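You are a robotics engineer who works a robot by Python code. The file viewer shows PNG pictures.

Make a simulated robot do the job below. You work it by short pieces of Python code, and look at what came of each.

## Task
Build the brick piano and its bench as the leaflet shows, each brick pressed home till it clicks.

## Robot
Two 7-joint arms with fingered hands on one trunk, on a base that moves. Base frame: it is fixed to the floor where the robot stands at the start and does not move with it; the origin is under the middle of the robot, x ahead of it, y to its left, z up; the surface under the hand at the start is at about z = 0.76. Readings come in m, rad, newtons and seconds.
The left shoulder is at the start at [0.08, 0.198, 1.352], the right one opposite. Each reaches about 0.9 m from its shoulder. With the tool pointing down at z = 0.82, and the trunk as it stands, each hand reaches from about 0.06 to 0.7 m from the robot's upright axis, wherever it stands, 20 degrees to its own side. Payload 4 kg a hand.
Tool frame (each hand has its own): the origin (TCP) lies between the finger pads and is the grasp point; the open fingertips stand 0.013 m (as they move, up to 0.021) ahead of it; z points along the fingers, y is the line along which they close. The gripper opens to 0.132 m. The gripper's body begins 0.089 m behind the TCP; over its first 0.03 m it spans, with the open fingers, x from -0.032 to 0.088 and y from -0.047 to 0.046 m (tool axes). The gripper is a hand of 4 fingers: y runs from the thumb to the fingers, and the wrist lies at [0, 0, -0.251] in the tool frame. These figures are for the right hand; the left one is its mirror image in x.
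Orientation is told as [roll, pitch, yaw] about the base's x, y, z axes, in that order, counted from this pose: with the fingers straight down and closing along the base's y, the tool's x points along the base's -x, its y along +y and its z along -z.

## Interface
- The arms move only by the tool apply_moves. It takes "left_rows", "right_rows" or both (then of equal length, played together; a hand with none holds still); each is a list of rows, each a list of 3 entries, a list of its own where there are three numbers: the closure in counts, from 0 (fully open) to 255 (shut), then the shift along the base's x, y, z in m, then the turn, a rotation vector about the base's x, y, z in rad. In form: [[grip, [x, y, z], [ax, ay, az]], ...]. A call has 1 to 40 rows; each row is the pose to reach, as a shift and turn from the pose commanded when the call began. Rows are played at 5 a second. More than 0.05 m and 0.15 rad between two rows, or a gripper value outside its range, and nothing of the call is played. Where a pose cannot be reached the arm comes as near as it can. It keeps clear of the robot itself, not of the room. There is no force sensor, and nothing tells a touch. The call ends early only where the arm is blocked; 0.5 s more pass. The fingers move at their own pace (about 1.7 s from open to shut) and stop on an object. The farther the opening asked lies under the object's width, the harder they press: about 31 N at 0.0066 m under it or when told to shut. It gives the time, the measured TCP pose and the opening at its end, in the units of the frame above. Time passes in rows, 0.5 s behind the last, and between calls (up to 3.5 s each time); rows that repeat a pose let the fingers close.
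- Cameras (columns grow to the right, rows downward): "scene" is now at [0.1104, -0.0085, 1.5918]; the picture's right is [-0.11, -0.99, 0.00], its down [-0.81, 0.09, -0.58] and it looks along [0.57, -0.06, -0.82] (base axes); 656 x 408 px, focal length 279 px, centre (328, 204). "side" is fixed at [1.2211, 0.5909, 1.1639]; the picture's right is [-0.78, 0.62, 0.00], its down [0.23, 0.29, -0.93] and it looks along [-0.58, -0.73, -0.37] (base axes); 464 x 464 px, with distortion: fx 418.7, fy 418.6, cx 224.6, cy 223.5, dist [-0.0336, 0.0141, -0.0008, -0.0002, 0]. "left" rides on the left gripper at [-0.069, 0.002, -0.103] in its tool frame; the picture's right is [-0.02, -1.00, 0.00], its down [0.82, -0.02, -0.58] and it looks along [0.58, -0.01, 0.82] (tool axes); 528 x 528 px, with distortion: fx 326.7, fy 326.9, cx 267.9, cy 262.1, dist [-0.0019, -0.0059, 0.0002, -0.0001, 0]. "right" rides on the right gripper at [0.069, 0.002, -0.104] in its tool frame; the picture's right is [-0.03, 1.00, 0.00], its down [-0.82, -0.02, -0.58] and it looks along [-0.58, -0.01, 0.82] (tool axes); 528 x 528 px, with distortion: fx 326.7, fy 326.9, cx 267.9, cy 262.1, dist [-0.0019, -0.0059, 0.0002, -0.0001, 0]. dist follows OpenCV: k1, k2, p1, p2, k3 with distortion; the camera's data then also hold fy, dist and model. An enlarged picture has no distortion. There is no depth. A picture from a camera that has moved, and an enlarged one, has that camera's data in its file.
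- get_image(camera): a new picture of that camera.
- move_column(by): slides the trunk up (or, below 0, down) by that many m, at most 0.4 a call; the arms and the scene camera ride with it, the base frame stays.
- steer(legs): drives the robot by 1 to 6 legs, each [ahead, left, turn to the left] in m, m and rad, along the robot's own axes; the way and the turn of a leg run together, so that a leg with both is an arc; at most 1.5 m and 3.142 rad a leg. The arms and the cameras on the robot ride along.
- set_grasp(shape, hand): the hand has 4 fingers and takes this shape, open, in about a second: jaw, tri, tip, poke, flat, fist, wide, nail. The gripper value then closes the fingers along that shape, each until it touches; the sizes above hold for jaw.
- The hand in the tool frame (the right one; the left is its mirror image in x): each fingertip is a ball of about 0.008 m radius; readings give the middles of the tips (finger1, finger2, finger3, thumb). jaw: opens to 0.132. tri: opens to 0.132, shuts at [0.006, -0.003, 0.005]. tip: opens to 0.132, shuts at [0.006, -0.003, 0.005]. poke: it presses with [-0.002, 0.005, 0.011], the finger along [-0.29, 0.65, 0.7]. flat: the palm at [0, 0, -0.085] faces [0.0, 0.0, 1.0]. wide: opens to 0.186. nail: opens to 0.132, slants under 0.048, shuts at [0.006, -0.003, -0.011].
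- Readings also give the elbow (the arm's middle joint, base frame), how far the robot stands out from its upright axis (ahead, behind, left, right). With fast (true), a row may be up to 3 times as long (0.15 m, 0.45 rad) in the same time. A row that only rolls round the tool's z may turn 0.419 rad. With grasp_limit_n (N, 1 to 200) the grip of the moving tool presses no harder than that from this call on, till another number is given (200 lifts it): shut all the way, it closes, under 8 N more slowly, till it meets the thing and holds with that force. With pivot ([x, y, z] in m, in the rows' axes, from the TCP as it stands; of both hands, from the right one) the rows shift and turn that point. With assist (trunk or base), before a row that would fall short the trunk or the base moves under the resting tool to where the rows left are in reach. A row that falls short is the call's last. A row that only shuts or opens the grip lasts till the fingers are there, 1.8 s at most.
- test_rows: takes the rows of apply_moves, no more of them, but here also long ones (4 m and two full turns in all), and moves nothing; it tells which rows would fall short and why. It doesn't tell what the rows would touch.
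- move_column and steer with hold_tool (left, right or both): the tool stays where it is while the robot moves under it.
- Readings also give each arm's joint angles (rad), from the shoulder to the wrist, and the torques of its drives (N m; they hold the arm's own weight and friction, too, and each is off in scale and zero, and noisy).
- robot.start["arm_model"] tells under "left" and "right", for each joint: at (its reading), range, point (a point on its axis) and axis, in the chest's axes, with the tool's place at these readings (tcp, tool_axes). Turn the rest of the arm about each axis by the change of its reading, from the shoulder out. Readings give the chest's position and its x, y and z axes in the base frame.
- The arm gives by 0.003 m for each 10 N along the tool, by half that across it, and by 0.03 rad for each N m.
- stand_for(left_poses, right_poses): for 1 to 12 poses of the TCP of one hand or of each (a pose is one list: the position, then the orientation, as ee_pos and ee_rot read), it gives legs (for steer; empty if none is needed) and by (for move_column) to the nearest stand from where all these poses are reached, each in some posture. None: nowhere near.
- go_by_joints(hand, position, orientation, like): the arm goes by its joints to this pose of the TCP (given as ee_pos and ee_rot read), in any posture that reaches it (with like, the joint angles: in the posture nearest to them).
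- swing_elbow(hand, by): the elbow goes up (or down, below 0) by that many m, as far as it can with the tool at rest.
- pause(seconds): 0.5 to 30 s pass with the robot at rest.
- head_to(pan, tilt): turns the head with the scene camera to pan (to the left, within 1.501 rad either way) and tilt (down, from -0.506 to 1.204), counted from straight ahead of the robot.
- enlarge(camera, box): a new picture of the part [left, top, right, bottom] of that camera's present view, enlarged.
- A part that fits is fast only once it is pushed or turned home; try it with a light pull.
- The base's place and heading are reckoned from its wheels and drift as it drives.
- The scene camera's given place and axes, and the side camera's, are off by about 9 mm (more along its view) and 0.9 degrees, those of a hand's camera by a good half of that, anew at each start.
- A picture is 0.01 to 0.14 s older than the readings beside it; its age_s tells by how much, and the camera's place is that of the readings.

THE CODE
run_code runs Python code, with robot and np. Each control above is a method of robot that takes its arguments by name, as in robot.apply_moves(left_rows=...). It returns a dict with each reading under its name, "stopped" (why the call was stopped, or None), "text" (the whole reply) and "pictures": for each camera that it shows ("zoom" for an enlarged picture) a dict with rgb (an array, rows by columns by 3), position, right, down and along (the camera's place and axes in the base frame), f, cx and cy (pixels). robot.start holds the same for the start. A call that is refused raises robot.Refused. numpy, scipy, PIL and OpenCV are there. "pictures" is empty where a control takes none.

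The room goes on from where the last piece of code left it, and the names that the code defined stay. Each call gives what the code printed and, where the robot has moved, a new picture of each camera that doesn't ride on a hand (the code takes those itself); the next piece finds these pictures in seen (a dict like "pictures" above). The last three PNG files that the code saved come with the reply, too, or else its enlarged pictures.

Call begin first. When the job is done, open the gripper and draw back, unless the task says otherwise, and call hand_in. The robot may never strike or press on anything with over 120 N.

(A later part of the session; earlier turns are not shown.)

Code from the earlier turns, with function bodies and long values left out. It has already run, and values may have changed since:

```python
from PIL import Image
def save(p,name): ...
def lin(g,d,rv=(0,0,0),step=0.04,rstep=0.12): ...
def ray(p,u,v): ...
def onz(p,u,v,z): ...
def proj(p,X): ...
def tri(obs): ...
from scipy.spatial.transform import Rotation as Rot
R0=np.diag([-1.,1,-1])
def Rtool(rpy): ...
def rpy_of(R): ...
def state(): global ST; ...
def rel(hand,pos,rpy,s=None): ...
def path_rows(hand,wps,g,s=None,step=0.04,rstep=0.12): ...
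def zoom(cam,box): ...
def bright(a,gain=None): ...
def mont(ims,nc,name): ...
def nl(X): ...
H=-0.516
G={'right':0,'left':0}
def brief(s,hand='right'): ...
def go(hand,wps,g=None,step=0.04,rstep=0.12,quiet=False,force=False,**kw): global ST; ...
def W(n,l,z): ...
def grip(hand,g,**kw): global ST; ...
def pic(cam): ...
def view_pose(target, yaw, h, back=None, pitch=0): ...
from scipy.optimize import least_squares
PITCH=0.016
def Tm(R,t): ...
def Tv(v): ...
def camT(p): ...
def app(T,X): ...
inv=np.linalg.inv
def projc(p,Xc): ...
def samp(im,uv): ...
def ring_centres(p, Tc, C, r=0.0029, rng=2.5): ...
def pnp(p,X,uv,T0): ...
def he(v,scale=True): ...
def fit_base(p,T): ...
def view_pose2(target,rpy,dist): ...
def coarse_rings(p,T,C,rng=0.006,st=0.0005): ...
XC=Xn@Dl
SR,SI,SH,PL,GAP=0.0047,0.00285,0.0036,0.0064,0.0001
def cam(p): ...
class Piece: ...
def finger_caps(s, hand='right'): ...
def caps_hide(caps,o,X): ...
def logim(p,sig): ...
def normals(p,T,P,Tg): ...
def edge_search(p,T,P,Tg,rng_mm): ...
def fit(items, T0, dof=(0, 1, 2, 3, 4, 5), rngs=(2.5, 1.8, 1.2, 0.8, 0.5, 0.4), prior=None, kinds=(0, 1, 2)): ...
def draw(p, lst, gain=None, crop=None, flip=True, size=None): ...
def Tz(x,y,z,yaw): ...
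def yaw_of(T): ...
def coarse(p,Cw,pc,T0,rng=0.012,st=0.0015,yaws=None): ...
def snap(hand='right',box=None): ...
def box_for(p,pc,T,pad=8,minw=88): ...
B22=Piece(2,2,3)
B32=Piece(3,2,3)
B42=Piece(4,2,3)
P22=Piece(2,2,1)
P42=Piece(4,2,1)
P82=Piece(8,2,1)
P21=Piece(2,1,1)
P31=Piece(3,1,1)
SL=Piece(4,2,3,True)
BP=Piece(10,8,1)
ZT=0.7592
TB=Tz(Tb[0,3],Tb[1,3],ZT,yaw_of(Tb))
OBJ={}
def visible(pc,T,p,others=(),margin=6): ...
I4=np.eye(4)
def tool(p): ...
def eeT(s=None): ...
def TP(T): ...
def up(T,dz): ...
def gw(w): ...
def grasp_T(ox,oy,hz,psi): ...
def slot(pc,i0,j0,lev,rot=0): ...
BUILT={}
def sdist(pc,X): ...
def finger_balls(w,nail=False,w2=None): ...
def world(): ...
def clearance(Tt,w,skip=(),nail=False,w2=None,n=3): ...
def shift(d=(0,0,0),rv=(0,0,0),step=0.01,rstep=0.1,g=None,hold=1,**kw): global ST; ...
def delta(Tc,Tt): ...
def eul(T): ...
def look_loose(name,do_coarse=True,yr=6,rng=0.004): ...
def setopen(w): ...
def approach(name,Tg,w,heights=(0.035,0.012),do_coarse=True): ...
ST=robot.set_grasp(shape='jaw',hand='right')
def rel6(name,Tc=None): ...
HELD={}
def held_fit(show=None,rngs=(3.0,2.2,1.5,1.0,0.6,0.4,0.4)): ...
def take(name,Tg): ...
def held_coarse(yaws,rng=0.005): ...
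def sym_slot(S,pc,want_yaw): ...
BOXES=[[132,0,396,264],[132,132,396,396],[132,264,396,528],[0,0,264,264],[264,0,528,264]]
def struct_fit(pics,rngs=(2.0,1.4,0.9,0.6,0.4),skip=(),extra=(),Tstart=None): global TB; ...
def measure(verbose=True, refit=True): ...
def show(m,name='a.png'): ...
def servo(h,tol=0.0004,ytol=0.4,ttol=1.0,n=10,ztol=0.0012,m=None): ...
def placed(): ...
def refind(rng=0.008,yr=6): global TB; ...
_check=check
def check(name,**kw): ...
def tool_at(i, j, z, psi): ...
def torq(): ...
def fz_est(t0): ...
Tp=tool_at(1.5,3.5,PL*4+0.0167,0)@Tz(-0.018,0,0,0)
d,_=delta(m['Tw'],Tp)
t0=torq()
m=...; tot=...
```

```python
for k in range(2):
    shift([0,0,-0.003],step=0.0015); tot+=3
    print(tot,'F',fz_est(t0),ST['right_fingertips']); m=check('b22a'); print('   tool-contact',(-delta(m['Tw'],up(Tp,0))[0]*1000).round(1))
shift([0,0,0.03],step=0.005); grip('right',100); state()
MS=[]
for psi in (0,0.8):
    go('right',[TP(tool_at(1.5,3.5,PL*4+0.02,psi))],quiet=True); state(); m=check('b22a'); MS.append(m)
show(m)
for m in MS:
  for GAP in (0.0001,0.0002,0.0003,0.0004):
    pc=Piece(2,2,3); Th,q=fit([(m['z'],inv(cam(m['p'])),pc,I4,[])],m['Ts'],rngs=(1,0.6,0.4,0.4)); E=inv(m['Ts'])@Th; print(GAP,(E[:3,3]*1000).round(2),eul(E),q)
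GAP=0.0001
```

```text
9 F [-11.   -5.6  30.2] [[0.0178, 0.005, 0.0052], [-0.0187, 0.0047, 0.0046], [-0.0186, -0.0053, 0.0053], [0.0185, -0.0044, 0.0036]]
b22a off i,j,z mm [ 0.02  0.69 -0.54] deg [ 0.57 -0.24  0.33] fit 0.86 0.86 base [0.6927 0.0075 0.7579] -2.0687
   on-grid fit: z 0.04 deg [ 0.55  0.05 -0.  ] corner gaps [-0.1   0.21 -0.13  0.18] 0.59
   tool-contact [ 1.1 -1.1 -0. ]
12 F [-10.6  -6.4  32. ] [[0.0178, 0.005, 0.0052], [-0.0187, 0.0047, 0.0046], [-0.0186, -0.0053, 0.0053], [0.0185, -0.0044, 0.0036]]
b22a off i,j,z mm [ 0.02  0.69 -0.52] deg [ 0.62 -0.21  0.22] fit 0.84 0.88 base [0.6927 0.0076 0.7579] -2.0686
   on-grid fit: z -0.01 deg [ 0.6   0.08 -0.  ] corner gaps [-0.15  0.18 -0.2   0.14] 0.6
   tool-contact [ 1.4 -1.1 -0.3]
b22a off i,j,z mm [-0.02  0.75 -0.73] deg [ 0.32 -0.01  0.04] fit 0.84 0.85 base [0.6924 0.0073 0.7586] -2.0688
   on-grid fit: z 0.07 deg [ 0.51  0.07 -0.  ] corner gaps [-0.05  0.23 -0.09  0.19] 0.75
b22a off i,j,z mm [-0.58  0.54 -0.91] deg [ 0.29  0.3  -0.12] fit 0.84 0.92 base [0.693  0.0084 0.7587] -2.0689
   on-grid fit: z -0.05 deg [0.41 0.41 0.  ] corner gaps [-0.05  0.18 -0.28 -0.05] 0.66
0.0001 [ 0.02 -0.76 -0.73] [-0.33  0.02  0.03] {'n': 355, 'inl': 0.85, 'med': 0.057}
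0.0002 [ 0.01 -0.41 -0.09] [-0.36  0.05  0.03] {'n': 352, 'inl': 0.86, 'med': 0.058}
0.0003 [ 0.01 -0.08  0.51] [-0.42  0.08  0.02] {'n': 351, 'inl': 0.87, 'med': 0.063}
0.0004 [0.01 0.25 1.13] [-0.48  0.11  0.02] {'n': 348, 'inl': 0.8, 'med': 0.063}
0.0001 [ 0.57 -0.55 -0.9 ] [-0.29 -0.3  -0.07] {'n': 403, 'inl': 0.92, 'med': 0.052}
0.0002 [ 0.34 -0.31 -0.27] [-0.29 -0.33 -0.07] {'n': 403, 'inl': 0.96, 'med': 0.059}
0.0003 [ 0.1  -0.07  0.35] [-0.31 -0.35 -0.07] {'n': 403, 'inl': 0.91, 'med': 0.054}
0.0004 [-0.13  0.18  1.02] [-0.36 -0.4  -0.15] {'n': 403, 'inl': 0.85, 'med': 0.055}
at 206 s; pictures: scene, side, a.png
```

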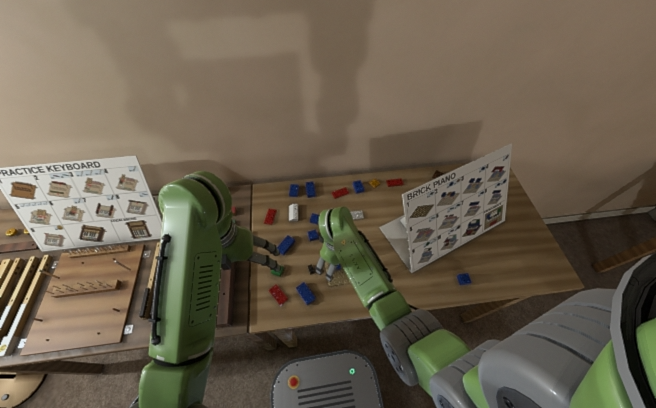

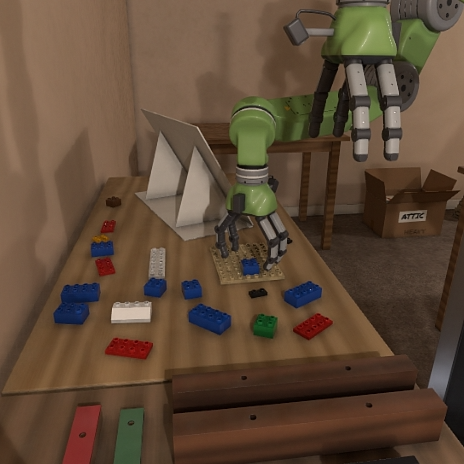

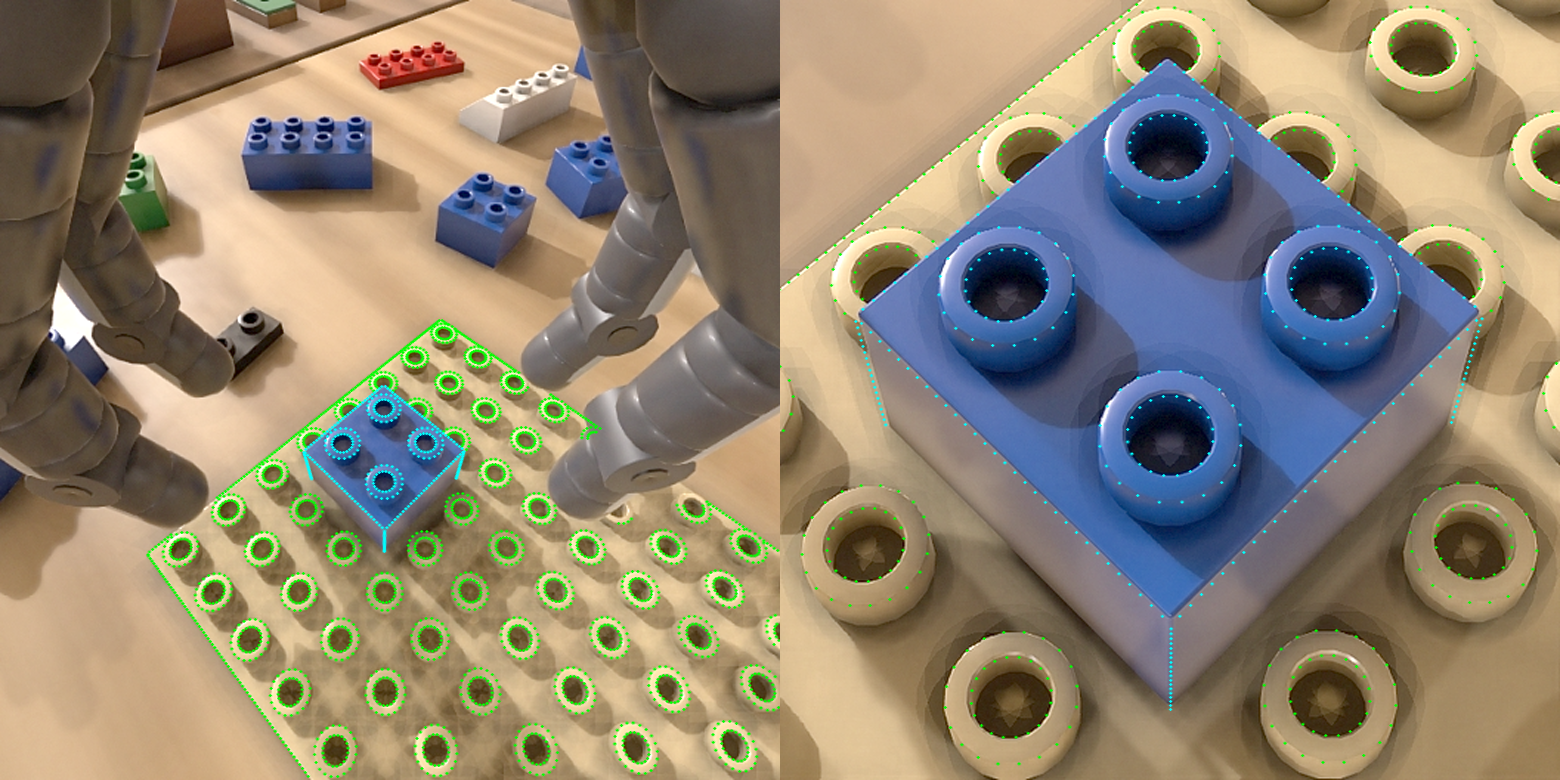

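```python
def variant(par):
    gap,zb,zt,sh,si,sr=par; pc=Piece(2,2,3); P=pc.P.copy(); b=pc.K==0
    P[b,:2]*=(0.016-gap)/pc.a; P[b,2]=zb+P[b,2]*(pc.h+zt-zb)/pc.h
    for k,r in((1,si),(2,sr)):
        s_=pc.K==k; c=np.sign(P[s_,:2])*0.008; d=P[s_,:2]-c; P[s_,:2]=c+d/np.linalg.norm(d,axis=1,keepdims=True)*r; P[s_,2]=pc.h+sh
    return P
par=np.array([0.0002,0,0,0.0045,0.00285,0.0047]); pc=Piece(2,2,3)
for it in range(3):
    data=[]
    for m in MS:
        Tc=inv(cam(m['p']))@m['Ts']; ok=visible(pc,Tc,m['z']); P=variant(par)
        tg,nr,w,ppm=edge_search(m['z'],Tc,P[ok],pc.T[ok],0.5); data.append((m['z'],Tc,ok,tg,nr,w,ppm))
    f=lambda x: np.concatenate([((projc(z,app(Tc,variant(x*1e-3)[ok]))-tg)*nr).sum(1)/ppm*np.sqrt(w) for z,Tc,ok,tg,nr,w,ppm in data])
    s=least_squares(f,par*1e3,loss='cauchy',f_scale=0.06); par=s.x*1e-3; print(s.x,np.median(np.abs(s.fun)))
```

```text
[0.2488 0.8496 0.4295 4.7086 2.93   4.6137] 0.041200128725425306
[0.2487 0.9051 0.4315 4.7131 2.9314 4.6098] 0.04051459836716676
[0.2487 0.9111 0.4315 4.713  2.9314 4.6099] 0.04064813376127516
at 206 s; pictures: none, as the robot has not moved
```

```python
GAP,SI,SR=0.00025,0.00293,0.00461
_build=Piece.build
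def build2(s):
    _build(s); b=s.K==0; s.P[b,2]=0.0005+s.P[b,2]*(s.h+0.0002-0.0005)/s.h
Piece.build=build2
for pc in (B22,B32,B42,P22,P42,P82,P21,P31,SL,BP): pc.build()
for psi in (0.8,0,-1.2):
    go('right',[TP(tool_at(1.5,3.5,PL*4+0.025,psi))],quiet=True); state(); m=check('b22a')
go('right',[TP(tool_at(3,3.5,0.1,0))],quiet=True)
for k in ('orange','b23a','b23b','red2','b24a','red1','brown'):
    X=OBJ[k][1][:3,3]; r=robot.stand_for(right_poses=[[X[0],X[1],0.772,0,0,H],[X[0],X[1],0.83,0,0,H]]); print(k,nl(X),r['text'])
```

```text
b22a off i,j,z mm [-0.13  0.12 -0.06] deg [ 0.22  0.14 -0.1 ] fit 0.93 0.96 base [0.6934 0.0085 0.7592] -2.0671
   on-grid fit: z 0.14 deg [-0.06 -0.01 -0.  ] corner gaps [0.15 0.12 0.16 0.13] 0.93
b22a off i,j,z mm [0.03 0.14 0.01] deg [ 0.16 -0.12 -0.01] fit 0.9 0.94 base [0.6925 0.0081 0.7591] -2.0682
   on-grid fit: z 0.19 deg [-0.03  0.05  0.  ] corner gaps [0.21 0.19 0.18 0.16] 0.93
b22a off i,j,z mm [ 0.11  0.12 -0.04] deg [ 0.08 -0.01 -0.03] fit 0.9 0.9 base [0.6925 0.0078 0.7596] -2.0679
   on-grid fit: z 0.14 deg [ 0.16 -0.04  0.  ] corner gaps [0.09 0.17 0.11 0.19] 0.89
orange [0.91  0.202] legs: [[0.225, -0.225, 0.0]]
by: -0.2
b23a [0.896 0.271] legs: [[0.15, -0.15, 0.0], [0.0, 0.0, 0.262]]
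by: -0.2
b23b [0.911 0.526] legs: [[0.075, -0.075, 0.0], [0.0, 0.0, 1.047]]
by: -0.3
red2 [0.881 0.347] legs: [[0.15, -0.15, 0.0], [0.0, 0.0, 0.262]]
by: -0.2
b24a [0.908 0.462] legs: [[0.15, -0.15, 0.0], [0.0, 0.0, 0.524]]
by: -0.3
red1 [0.903 0.124] legs: [[0.15, -0.15, 0.0], [0.0, 0.0, 0.262]]
by: -0.2
brown [ 0.91  -0.061] legs: [[0.225, -0.225, 0.0]]
by: -0.2
at 215 s; pictures: scene, side, 530_zoom.png, 531_zoom.png, 532_zoom.png
```

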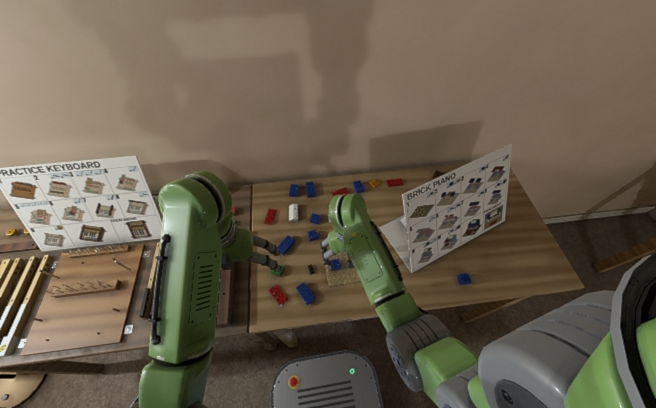

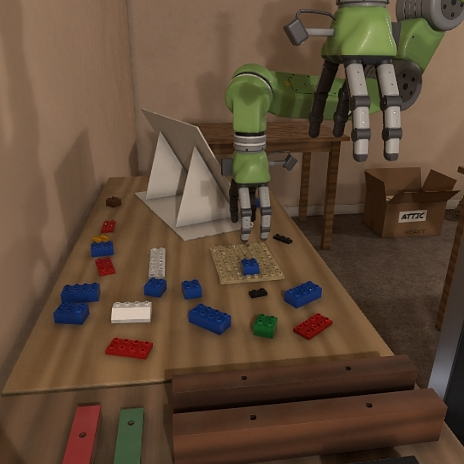

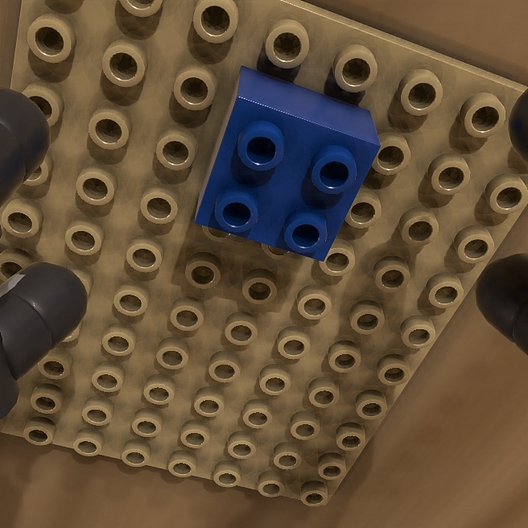

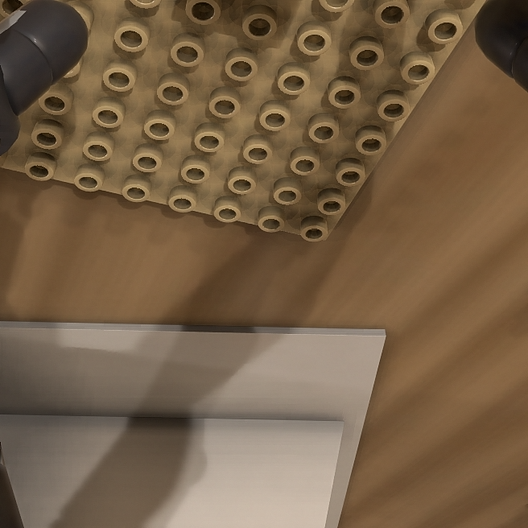

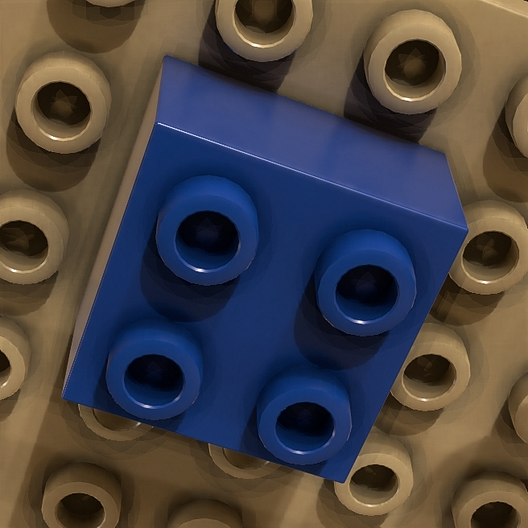

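```python
def tool_z():
    p=snap(); T,q=struct_fit([snap(box=b) for b in BOXES[:1]]); E=inv(T)@tool(p); return round(E[2,3]*1000,2),q['inl']
for shape,z0 in (('jaw',0.018),('nail',0.002)):
    go('right',[(W(0.705,0.345,0.83),[0,0,H])],quiet=True)
    ST=robot.set_grasp(shape=shape,hand='right'); G['right']=0; setopen(0.04)
    go('right',[(W(0.705,0.345,ZT+z0+0.004),[0,0,H])],step=0.015,quiet=True); state(); t0=torq()
    print(shape,tool_z(),ST['right_fingertips'])
    for k in range(7):
        shift([0,0,-0.0015]); f=fz_est(t0); print(k,tool_z(),ST['right_ee_pos'][2]-ZT,f,ST['right_fingertips'][0],ST['right_fingertips'][2])
        if f[2]>9: break
    shift([0,0,0.03],step=0.01)
save(snap(),'a.png')
```

```text
jaw (np.float64(21.54), 0.89) [[0.0183, 0.0286, 0.0046], [-0.0179, 0.0284, 0.0048], [-0.0183, -0.0275, 0.0049], [0.019, -0.0285, 0.0055]]
0 (np.float64(20.51), 0.89) 0.02070000000000005 [ 0.2 -0.6  0.1] [0.0183, 0.0286, 0.0046] [-0.0183, -0.0275, 0.0049]
1 (np.float64(19.24), 0.89) 0.01870000000000005 [0.1 0.2 0.1] [0.0183, 0.0286, 0.0046] [-0.0183, -0.0275, 0.0049]
2 (np.float64(17.07), 0.86) 0.017000000000000015 [ 0.2 -0.   0.2] [0.0183, 0.0286, 0.0046] [-0.0183, -0.0275, 0.0049]
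3 (np.float64(15.99), 0.9) 0.016700000000000048 [0.  0.1 0. ] [0.0183, 0.0286, 0.0046] [-0.0183, -0.0275, 0.0049]
4 (np.float64(15.36), 0.88) 0.016000000000000014 [1.1 0.1 0.8] [0.0183, 0.0286, 0.0046] [-0.0183, -0.0275, 0.0049]
5 (np.float64(15.01), 0.89) 0.015700000000000047 [1.8 0.5 1.4] [0.0183, 0.0286, 0.0046] [-0.0183, -0.0275, 0.0049]
6 (np.float64(14.87), 0.88) 0.015800000000000036 [2.8 1.5 2.2] [0.0183, 0.0286, 0.0046] [-0.0183, -0.0275, 0.0049]
nail (np.float64(6.1), 0.86) [[0.0176, 0.0276, -0.0106], [-0.0183, 0.0278, -0.011], [-0.0179, -0.0283, -0.011], [0.0195, -0.0279, -0.0114]]
0 (np.float64(5.26), 0.86) 0.0048000000000000265 [-0.  -0.4 -0.1] [0.0176, 0.0276, -0.0106] [-0.0179, -0.0283, -0.011]
1 (np.float64(3.03), 0.86) 0.0027000000000000357 [-0.   0.1  0. ] [0.0176, 0.0276, -0.0106] [-0.0179, -0.0283, -0.011]
2 (np.float64(1.35), 0.86) 0.0017000000000000348 [0.  0.2 0. ] [0.0176, 0.0276, -0.0106] [-0.0179, -0.0283, -0.011]
3 (np.float64(0.77), 0.73) 0.0012999999999999678 [-0.   0.3  0. ] [0.0176, 0.0276, -0.0106] [-0.0179, -0.0283, -0.011]
4 (np.float64(-1.54), 0.86) -0.0017000000000000348 [0.  0.2 0. ] [0.0176, 0.0276, -0.0106] [-0.0179, -0.0283, -0.011]
5 (np.float64(-1.89), 0.88) -0.0020999999999999908 [ 0.6 -0.1  0.4] [0.0176, 0.0276, -0.0106] [-0.0179, -0.0283, -0.011]
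6 (np.float64(-2.37), 0.88) -0.0020999999999999908 [ 2.  -0.4  1.3] [0.0176, 0.0276, -0.0106] [-0.0179, -0.0283, -0.011]
at 241 s; pictures: scene, side, a.png
```

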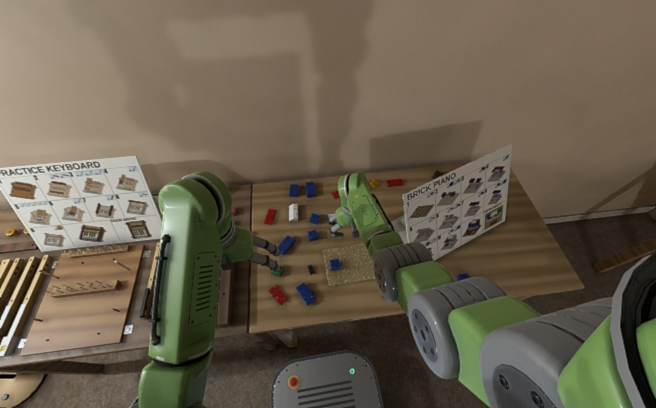

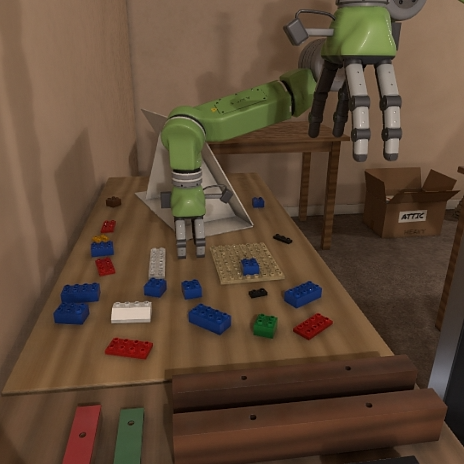

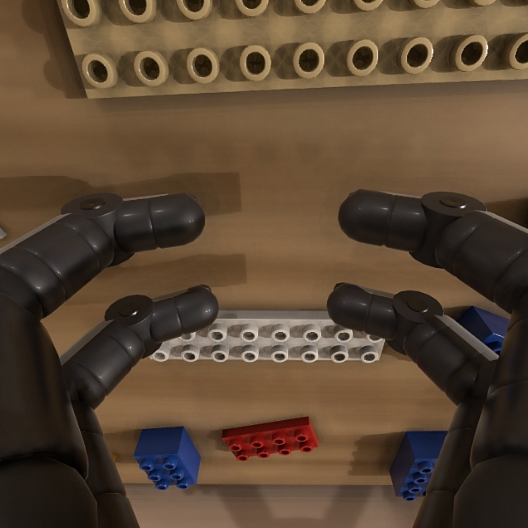

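```python
def best_grasp(name,Tg,want):
    pc,T=OBJ[name]; c=[Tz(0,0,0,k*np.pi/2)@Tg for k in range(4) if (k==0 or (not pc.slope and (k==2 or pc.nx==pc.ny)))]
    return min(c,key=lambda g:abs((rpy_of((T@g)[:3,:3])[2]-want+np.pi)%(2*np.pi)-np.pi))
def settle_xy(name,Tg,h,tol=0.0007,n=5):
    for k in range(n):
        p,z,T=look_loose(name,False); d,rv=delta(tool(p),up(T@Tg,h))
        if np.hypot(*d[:2])<tol and abs(rv[2])<0.012 and abs(d[2])<0.0012: break
        if k<n-1: shift(d*0.8,[0,0,rv[2] if abs(rv[2])>0.008 else 0],hold=2)
    print('left',(d*1000).round(1),(rv*1000).round(0)); return p,z,T,d
shift([0,0,0.05],step=0.02); ST=robot.move_column(by=-0.08,hold_tool='right'); brief(ST)
Tg=best_grasp('white',grasp_T(0,0,-0.0019,0),H-1.57); print(TP(OBJ['white'][1]@Tg),clearance(OBJ['white'][1]@Tg,0.042,skip=['white'],nail=True))
go('right',[TP(up(OBJ['white'][1]@Tg,0.07))]); setopen(0.042)
p,z,T=approach('white',Tg,0.042); shift(*delta(tool(p),up(T@Tg,0.003)),step=0.005)
p,z,T,d=settle_xy('white',Tg,0.003)
shift([0,0,d[2]-0.003-0.0005],step=0.002); p,z,T=look_loose('white',False); print(delta(tool(p),T@Tg))
grip('right',255,grasp_limit_n=5); state(); print(ST['right_grip_width'],ST['right_fingertips'])
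take('white',Tg); p,z=held_fit(); a=draw(z,[(P82,inv(XC)@HELD['T'],(255,255,0))],size=780)
shift([0,0,0.006],step=0.003); print(ST['right_grip_width'],ST['right_fingertips'])
p,z=held_fit()
mont([a,draw(z,[(P82,inv(XC)@HELD['T'],(255,255,0))],size=780)],2,'a.png')
```

```text
right pos [0.783, -0.0658, 0.8344] rot [-0.002, 0.0, -0.517] w 0.0397 stopped None
(array([ 0.8394, -0.1034,  0.7573]), array([ 0.    ,  0.    , -2.1143])) [('table', np.float64(1.1)), ('red2', np.float64(27.0)), ('b23a', np.float64(47.8))]
right pos [0.8396, -0.1037, 0.8297] rot [-0.004, 0.001, -2.116] w 0.0397 stopped None
white [ 0.8395 -0.1025  0.7599] 1.0268 {'n': 987, 'inl': 0.78, 'med': 0.088}
white [ 0.839  -0.1028  0.7601] 1.0267 {'n': 984, 'inl': 0.93, 'med': 0.049}
white [ 0.8382 -0.102   0.7604] 1.0256 {'n': 983, 'inl': 0.63, 'med': 0.09}
white [ 0.8386 -0.103   0.7599] 1.0259 {'n': 983, 'inl': 0.87, 'med': 0.057}
white [ 0.8371 -0.102   0.76  ] 1.0261 {'n': 983, 'inl': 0.91, 'med': 0.053}
left [ 0.1 -0.3 -1. ] [ 2.  3. -7.]
white [ 0.8382 -0.1021  0.7595] 1.0242 {'n': 981, 'inl': 0.89, 'med': 0.059}
(array([ 0.0007, -0.0006, -0.0005]), array([ 0.0004,  0.0012, -0.0073]))
0.0282 [[0.0176, 0.0198, -0.0115], [-0.0181, 0.0203, -0.0118], [-0.0177, -0.0224, -0.0106], [0.0185, -0.0228, -0.0122]]
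held: tool in piece mm [-0.33 -0.18 -1.5 ] deg [  0.08  -0.08 179.21] {'n': 899, 'inl': 0.94, 'med': 0.041} w 0.0282
0.0272 [[0.0176, 0.0198, -0.0115], [-0.0178, 0.0201, -0.0103], [-0.0178, -0.0205, -0.0113], [0.0192, -0.0222, -0.0122]]
held: tool in piece mm [-0.51 -0.04  0.4 ] deg [  0.06  -0.34 178.93] {'n': 888, 'inl': 0.94, 'med': 0.043} w 0.0272
at 258 s; pictures: scene, side, a.png
```

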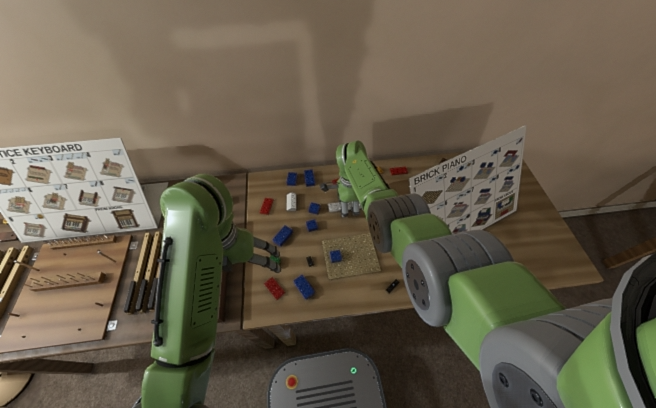

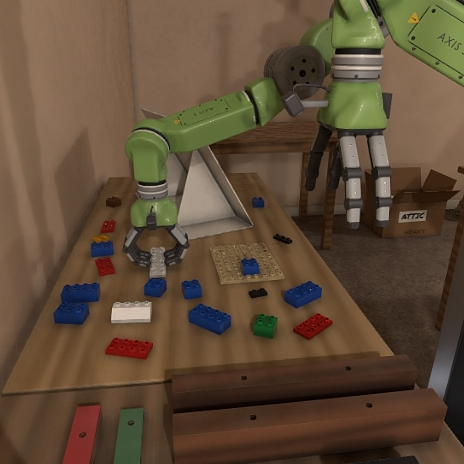

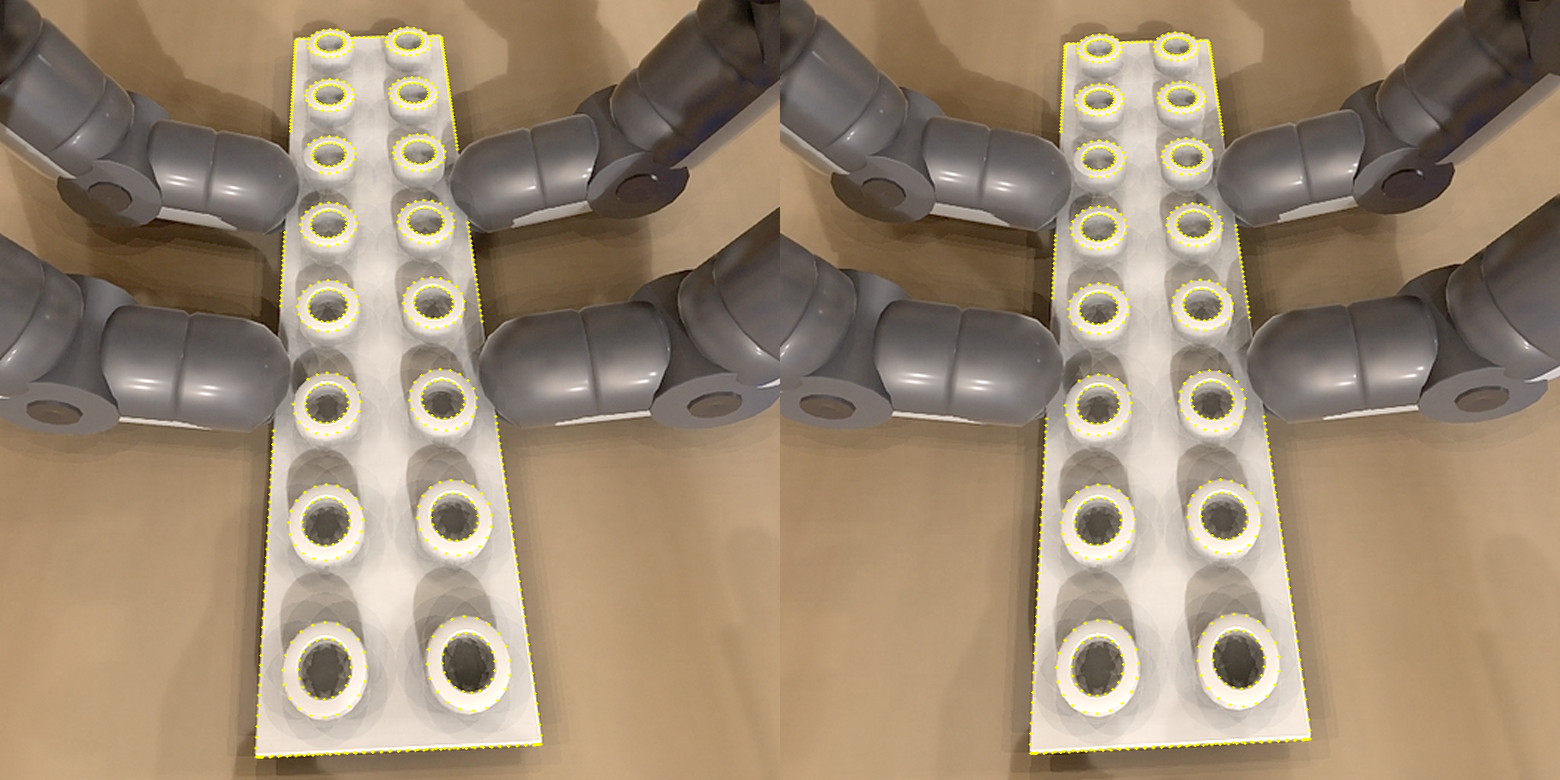

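```python
for k in range(3):
    ST=robot.pause(seconds=3); p,z=held_fit(); print((tool(p)@HELD['T'])[:3,3],ST['right_fingertips'])
shift([0,0,0.004],step=0.004); shift([0,0,-0.004],step=0.004);p,z=held_fit(); print((tool(p)@HELD['T'])[:3,3])
Image.fromarray(bright(zoom('side',[115,215,205,305])['rgb'])).resize((900,900),Image.BICUBIC).save('a.png')
```

```text
held: tool in piece mm [-0.5  -0.15  0.92] deg [  0.68   0.22 178.63] {'n': 885, 'inl': 0.94, 'med': 0.043} w 0.0266
[ 0.838  -0.1022  0.7607] [[0.0178, 0.0192, -0.0109], [-0.0178, 0.0201, -0.0103], [-0.0178, -0.0205, -0.0113], [0.0198, -0.0227, -0.0124]]
held: tool in piece mm [-0.52 -0.2   0.82] deg [  0.4    0.06 178.64] {'n': 885, 'inl': 0.95, 'med': 0.041} w 0.0265
[ 0.8379 -0.1022  0.7607] [[0.0178, 0.0192, -0.0109], [-0.0178, 0.0201, -0.0103], [-0.0178, -0.0205, -0.0113], [0.0198, -0.0227, -0.0124]]
held: tool in piece mm [-0.5  -0.22  0.91] deg [  0.28   0.32 178.62] {'n': 886, 'inl': 0.96, 'med': 0.042} w 0.0263
[ 0.8379 -0.1022  0.7606] [[0.0178, 0.0192, -0.0109], [-0.0178, 0.0201, -0.0103], [-0.0178, -0.0205, -0.0113], [0.0198, -0.0227, -0.0124]]
held: tool in piece mm [-0.49 -0.22  0.93] deg [  0.25   0.34 178.6 ] {'n': 887, 'inl': 0.96, 'med': 0.042} w 0.0263
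[ 0.8377 -0.102   0.761 ]
at 268 s; pictures: scene, side, a.png
```

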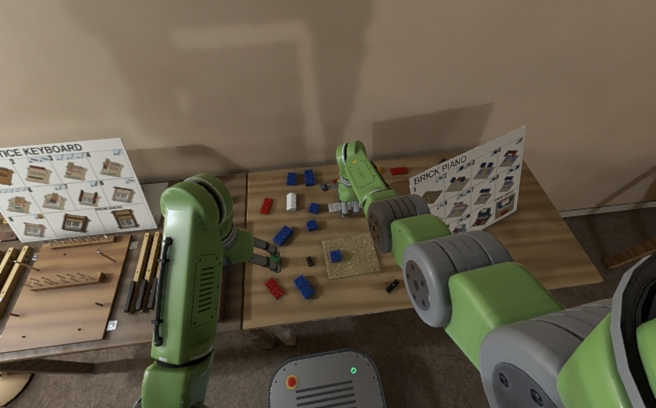

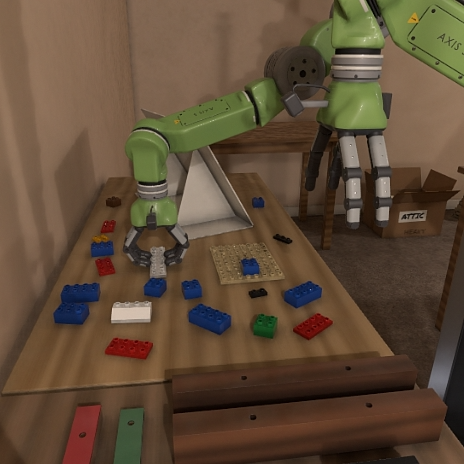

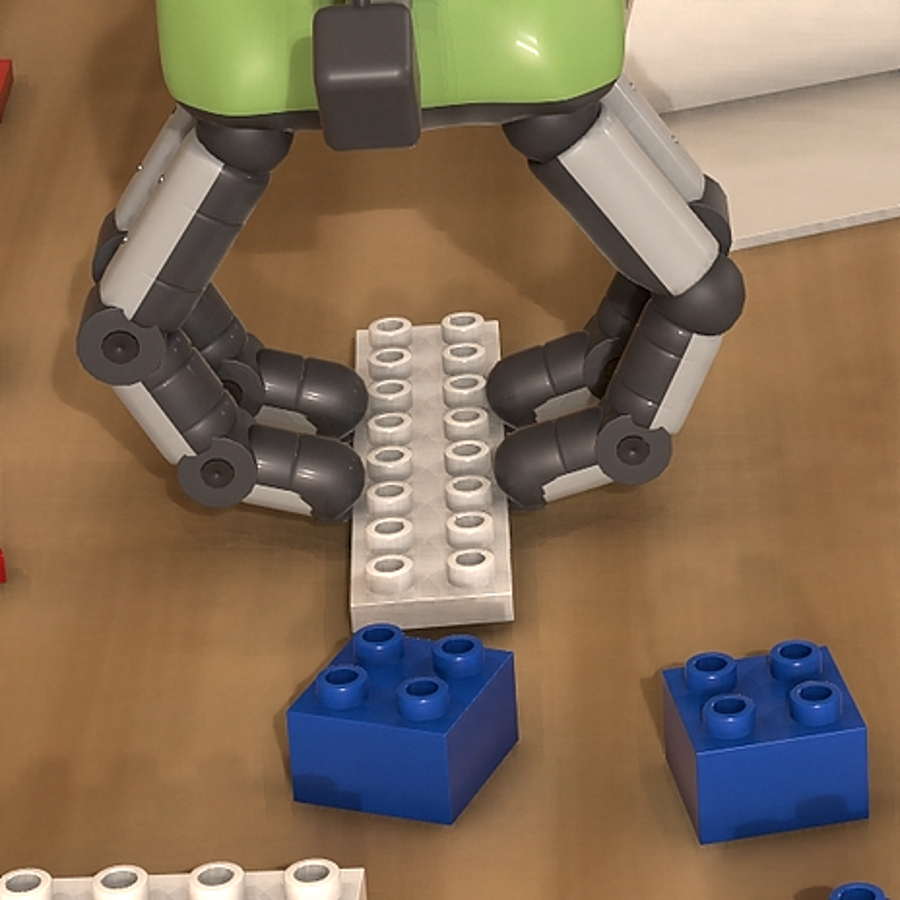

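```python
shift([0,0,0.012],step=0.006); ST=robot.pause(seconds=4); p,z=held_fit(); zc=(tool(p)@HELD['T'])[2,3]; print(zc)
def put_down_here(w):
    p,z=held_fit(); T=tool(p)@HELD['T']
    shift([0,0,ZT-T[2,3]+0.001],step=0.004); shift([0,0,-0.0015])
    grip('right',gw(w)); state()
    OBJ[HELD['name']]=[HELD['pc'],Tz(T[0,3],T[1,3],ZT,yaw_of(T))]; n=HELD['name']; HELD.clear()
    shift([0,0,0.025],step=0.008); return look_loose(n)
p,z,T=put_down_here(0.042)
shift([0,0,0.06],step=0.03)
go('right',[(W(0.60,0.40,0.93),[0,0,H-0.5])])
ST=robot.move_column(by=0.07); print(ST['text'])
save(z,'a.png')
```

```text
held: tool in piece mm [-0.52 -0.17  0.82] deg [  0.61   0.13 178.6 ] {'n': 884, 'inl': 0.93, 'med': 0.042} w 0.0266
0.7736306577990101
held: tool in piece mm [-0.52 -0.18  0.82] deg [  0.63   0.14 178.6 ] {'n': 885, 'inl': 0.94, 'med': 0.041} w 0.0266
white [ 0.8377 -0.102   0.7591] 1.0591 {'n': 987, 'inl': 0.92, 'med': 0.046}
right pos [0.7173, 0.0338, 0.9326] rot [0.0, -0.001, -1.022] w 0.0412 stopped None
t: 283.3
left_ee_pos: [0.7628, 0.2818, 1.0601]
left_ee_rot: [-0.002, -0.003, -0.517]
left_grip_width: 0.1321
left_shape: jaw
left_fingertips: [[-0.0182, 0.0738, 0.0053], [0.0185, 0.0735, 0.0051], [0.0179, -0.0742, 0.0053], [-0.0183, -0.0742, 0.0047]]
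left_joint angles: [-0.216, -0.852, 1.487, 1.422, 1.881, 2.822, -2.615]
left_joint torques: [-0.67, 3.73, 9.78, 6.49, -0.02, 0.14, -0.03]
left_elbow: [0.5477, 0.4733, 1.2038]
right_ee_pos: [0.72, 0.0331, 1.0018]
right_ee_rot: [0.001, 0.001, -1.023]
right_grip_width: 0.0412
right_shape: nail
right_fingertips: [[0.0182, 0.0284, -0.0103], [-0.0179, 0.0293, -0.0113], [-0.018, -0.0283, -0.0107], [0.0183, -0.0287, -0.0112]]
right_joint angles: [-0.251, -0.271, 0.944, 1.335, 2.005, 2.684, 1.194]
right_joint torques: [0.65, 8.28, 12.35, 5.99, -0.03, 0.16, 0.06]
right_elbow: [0.4359, 0.1091, 1.1546]
trunk travel left (down, up): [-0.838, 0.002]
robot x, y, heading: [0.3776, 0.3433, -0.516]
stands out: [0.512, 0.275, 0.289, 0.28]
chest position: [0.3806, 0.3432, 1.427]
chest axes: [[0.8702, -0.4926, -0.0015], [0.4926, 0.8702, -0.0001], [0.0014, -0.0006, 1.0]]
head pan, tilt: [-0.152, 1.0]
at 283 s; pictures: scene, side, a.png
```

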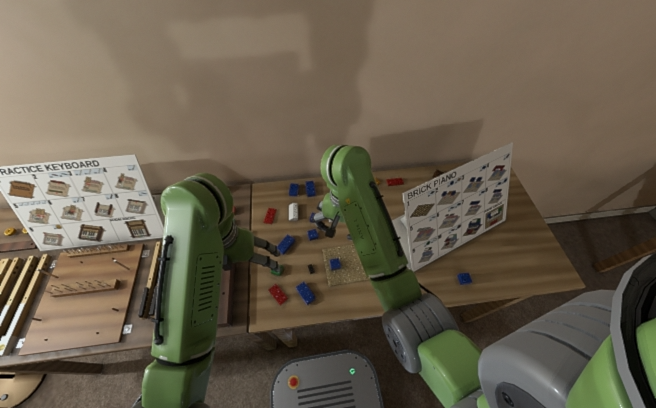

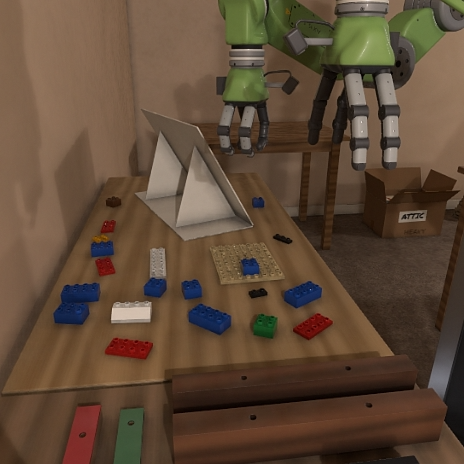

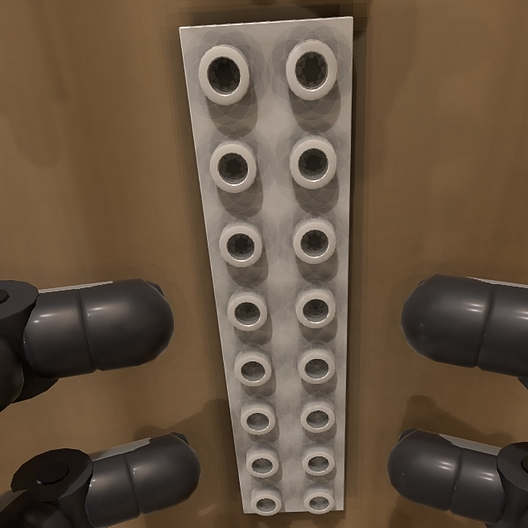

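```python
lib4='''
def base_pose(): 
    x,y,h=ST['robot x, y, heading']; return np.array([x,y,0]),h
def drive(n,l,hd=None):
    global ST
    P,h=base_pose(); legs=[]
    if hd is not None and abs(hd-h)>0.03: legs.append([0,0,float(hd-h)]); h=hd
    d=W(n,l,0)-P; a=d[0]*np.cos(h)+d[1]*np.sin(h); b=-d[0]*np.sin(h)+d[1]*np.cos(h)
    if np.hypot(a,b)>0.005: legs.append([float(a),float(b),0])
    if legs: ST=robot.steer(legs=legs)
    P,h=base_pose(); print('base at',nl(P),round(h,3),'stopped',ST['stopped'])
def arm_pts():
    am=robot.start['arm_model']['right']; q=np.array(ST['right_joint angles'])-np.array(am['at'])
    T=Tm(np.array(ST['chest axes']).T,ST['chest position']); pt=[]
    for k in range(7):
        a=np.array(am['axis'][k]);p_=np.array(am['point'][k]); pt.append(app(T,p_))
        R=Rot.from_rotvec(a*q[k]).as_matrix(); T=T@Tm(R,p_-R@p_)
    pt.append(app(T,am['tcp'])); return np.array(pt)
_a,_b,_c=np.array([0.683,-0.177,1.029]),np.array([0.611,-0.5725,1.027]),np.array([0.539,-0.1375,0.76])
_u,_v=np.meshgrid(np.linspace(0,1,30),np.linspace(0,1,20)); LEAF=_a+_u.reshape(-1,1)*(_b-_a)+_v.reshape(-1,1)*(_c-_a)
def arm_clear():
    pt=arm_pts(); seg=np.concatenate([np.linspace(pt[k],pt[k+1],12) for k in range(1,7)])
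    d=np.linalg.norm(seg[:,None]-LEAF[None],axis=2).min(1); k=d.argmin()
    print('arm axis to leaflet',round(d[k],3),'seg',k//12+1,'pts(n,l,z)',[[*nl(q).tolist(),round(float(q[2]),3)] for q in pt[[1,2,3,5]]]); return d[k]
_fz=fz_est
def fz_est(t0):
    return _fz(t0)
'''
open('lib4.py','w').write(lib4); exec(lib4)
print(arm_pts()[-1],ST['right_ee_pos']); arm_clear()
drive(0.147,0.43); drive(0.30,0.38,H+0.785); print(ST['text'])
ST=robot.head_to(pan=-0.9,tilt=1.05)
```

```text
[0.7184 0.033  1.0014] [0.72, 0.0331, 1.0018]
arm axis to leaflet 0.212 seg 6 pts(n,l,z) [[0.234, 0.295, 1.427], [0.191, 0.282, 1.265], [0.318, 0.319, 1.156], [0.599, 0.398, 1.253]]
base at [0.145 0.43 ] -0.513 stopped None
base at [0.301 0.377] 0.245 stopped None
t: 289.0
left_ee_pos: [0.773, 0.3885, 1.0615]
left_ee_rot: [0.002, -0.004, 0.246]
left_grip_width: 0.1321
left_shape: jaw
left_fingertips: [[-0.0182, 0.0738, 0.0053], [0.0185, 0.0735, 0.0051], [0.0179, -0.0742, 0.0053], [-0.0183, -0.0742, 0.0047]]
left_joint angles: [-0.215, -0.853, 1.487, 1.422, 1.881, 2.822, -2.616]
left_joint torques: [-1.24, 3.72, 9.75, 6.16, -0.03, 0.03, -0.01]
left_elbow: [0.4829, 0.3806, 1.2012]
right_ee_pos: [0.9129, 0.1774, 1.0002]
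right_ee_rot: [-0.002, 0.0, -0.252]
right_grip_width: 0.0412
right_shape: nail
right_fingertips: [[0.0182, 0.0284, -0.0103], [-0.0179, 0.0293, -0.0113], [-0.018, -0.0283, -0.0107], [0.0183, -0.0287, -0.0112]]
right_joint angles: [-0.255, -0.271, 0.949, 1.33, 2.002, 2.684, 1.185]
right_joint torques: [0.06, 8.25, 12.56, 6.07, -0.01, 0.15, 0.04]
right_elbow: [0.6547, 0.0402, 1.1566]
trunk travel left (down, up): [-0.837, 0.003]
robot x, y, heading: [0.4519, 0.1681, 0.245]
stands out: [0.512, 0.275, 0.286, 0.283]
chest position: [0.4538, 0.1675, 1.4269]
chest axes: [[0.9702, 0.2422, -0.0024], [-0.2422, 0.9702, 0.0016], [0.0027, -0.001, 1.0]]
head pan, tilt: [-0.152, 1.0]
at 291 s; pictures: scene, side
```

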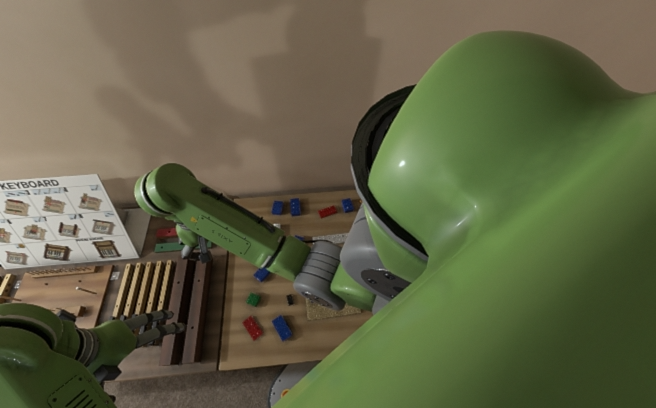

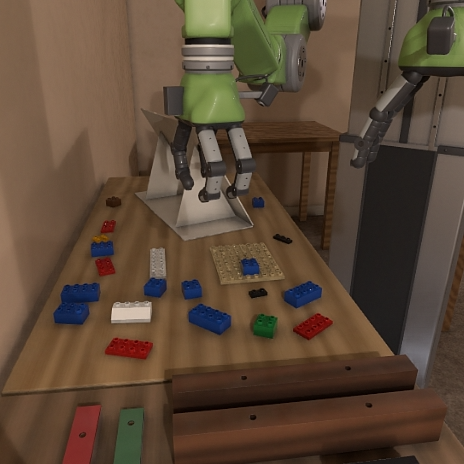

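```python
lib5='''
KNOWN=lambda: [k for k in OBJ if k not in UNSEEN]
def reloc(rng=0.016,yr=2.5,showit=True):
    global TB,LEAF
    p=snap(); Cw=inv(cam(p)); w={k:v for k,v in world().items() if k not in UNSEEN}
    im=logim(p,1.3); gy,gx=np.gradient(im,axis=(0,1)); o=np.arange(-rng,rng+1e-9,0.0015); off=np.array([[a,b,0] for a in o for b in o])
    Ps=[];Ts=[];items=[]
    for k,(pc,T) in w.items():
        if np.linalg.norm((Cw@T)[:3,3])>0.45: continue
        oth=[(q,Tq) for kk,(q,Tq) in w.items() if kk!=k and kk!='base' and np.linalg.norm(Tq[:3,3]-T[:3,3])<0.1]
        if HELD: oth.append((HELD['pc'],tool(p)@HELD['T']))
        ok=visible(pc,Cw@T,p,[(q,Cw@Tq) for q,Tq in oth])
        if ok.sum()>20:
            items.append((k,pc,T,oth))
            if k=='base': ok&=(pc.K==0)|(np.arange(len(ok))%7==0)
            Ps.append(app(T,pc.P[ok]));Ts.append(pc.T[ok]@T[:3,:3].T)
    Ps=np.concatenate(Ps);Ts=np.concatenate(Ts); k=max(1,len(Ps)//900); Ps=Ps[::k];Ts=Ts[::k]; c=Ps.mean(0); c[2]=0; best=(-1,None)
    for y in np.radians(np.arange(-yr,yr+.01,0.5)):
        T1=Tz(*c,y)@Tz(*-c,0); uv,nr=normals(p,Cw@T1,Ps,Ts)
        q=projc(p,app(Cw,app(T1,Ps)[None]+off[:,None])); iu=np.clip(np.rint(q[...,0]).astype(int),0,527); iv=np.clip(np.rint(q[...,1]).astype(int),0,527)
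        sc=np.sqrt(np.linalg.norm(gx[iv,iu]*nr[None,:,0,None]+gy[iv,iu]*nr[None,:,1,None],axis=-1)).mean(1); k=sc.argmax()
        if sc[k]>best[0]: best=(sc[k],Tm(np.eye(3),off[k])@T1)
    M0=best[1]; C=Tz(*c,0)
    M,q=fit([(p,Cw,pc,inv(C)@T,[(q_,M0@Tq) for q_,Tq in oth]) for k,pc,T,oth in items],M0@C,dof=(0,1,5),rngs=(2,1.4,1.0,0.7)); M=M@inv(C)
    for k in OBJ: OBJ[k][1]=M@OBJ[k][1]
    TB=M@TB; LEAF=app(M,LEAF); print('reloc mm',((app(M,c)-c)*1000).round(1),'deg',round(np.degrees(yaw_of(M)),2),q,[i[0] for i in items])
    if showit: Image.fromarray(draw(p,[(pc,Cw@T,(255,255,0)) for k,(pc,T) in world().items()]+([(HELD['pc'],inv(XC)@HELD['T'],(0,255,255))] if HELD else []),size=900)).save('r.png')
    return p
'''
open('lib5.py','w').write(lib5); exec(lib5); UNSEEN={'red1','brown','b22d'}
grip('right',0)
go('right',[(W(0.78,0.48,0.93),[0,0,H]),(W(0.82,0.36,0.89),[0,0,H-0.2])]); state(); arm_clear(); reloc(); print(ST['text'])
```

```text
right pos [0.8895, -0.1109, 0.8891] rot [0.006, 0.006, -0.717] w 0.1314 stopped None
arm axis to leaflet 0.151 seg 4 pts(n,l,z) [[0.495, 0.294, 1.43], [0.44, 0.282, 1.272], [0.52, 0.299, 1.121], [0.82, 0.361, 1.141]]
reloc mm [-10.9 -11.3   0. ] deg -1.32 {'n': 3701, 'inl': 0.26, 'med': 0.302} ['orange', 'b23a', 'red2', 'b24a', 'b23b', 'slope', 'b22b', 'white']
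t: 294.7
left_ee_pos: [0.7704, 0.3891, 1.0616]
left_ee_rot: [0.0, -0.004, 0.246]
left_grip_width: 0.1321
left_shape: jaw
left_fingertips: [[-0.0182, 0.0738, 0.0053], [0.0185, 0.0735, 0.0051], [0.0179, -0.0742, 0.0053], [-0.0183, -0.0742, 0.0047]]
left_joint angles: [-0.215, -0.843, 1.47, 1.428, 1.888, 2.815, -2.609]
left_joint torques: [-0.76, 4.03, 9.58, 6.23, 0.06, 0.05, -0.02]
left_elbow: [0.4829, 0.3806, 1.2012]
right_ee_pos: [0.8898, -0.1109, 0.8894]
right_ee_rot: [0.001, 0.002, -0.714]
right_grip_width: 0.1314
right_shape: nail
right_fingertips: [[0.0183, 0.0743, 0.0058], [-0.0175, 0.074, 0.0048], [-0.0181, -0.0739, 0.0055], [0.0175, -0.074, 0.0046]]
right_joint angles: [0.581, -0.342, 0.628, 1.468, 2.375, 2.187, 1.182]
right_joint torques: [0.37, 6.04, 10.61, 6.28, 0.0, 0.08, 0.12]
right_elbow: [0.6014, -0.0115, 1.1205]
trunk travel left (down, up): [-0.837, 0.003]
robot x, y, heading: [0.4518, 0.1683, 0.245]
stands out: [0.459, 0.275, 0.287, 0.449]
chest position: [0.4513, 0.1697, 1.4304]
chest axes: [[0.9702, 0.2423, -0.001], [-0.2423, 0.9702, 0.0005], [0.0011, -0.0003, 1.0]]
head pan, tilt: [-0.899, 1.049]
at 295 s; pictures: scene, side, r.png
```

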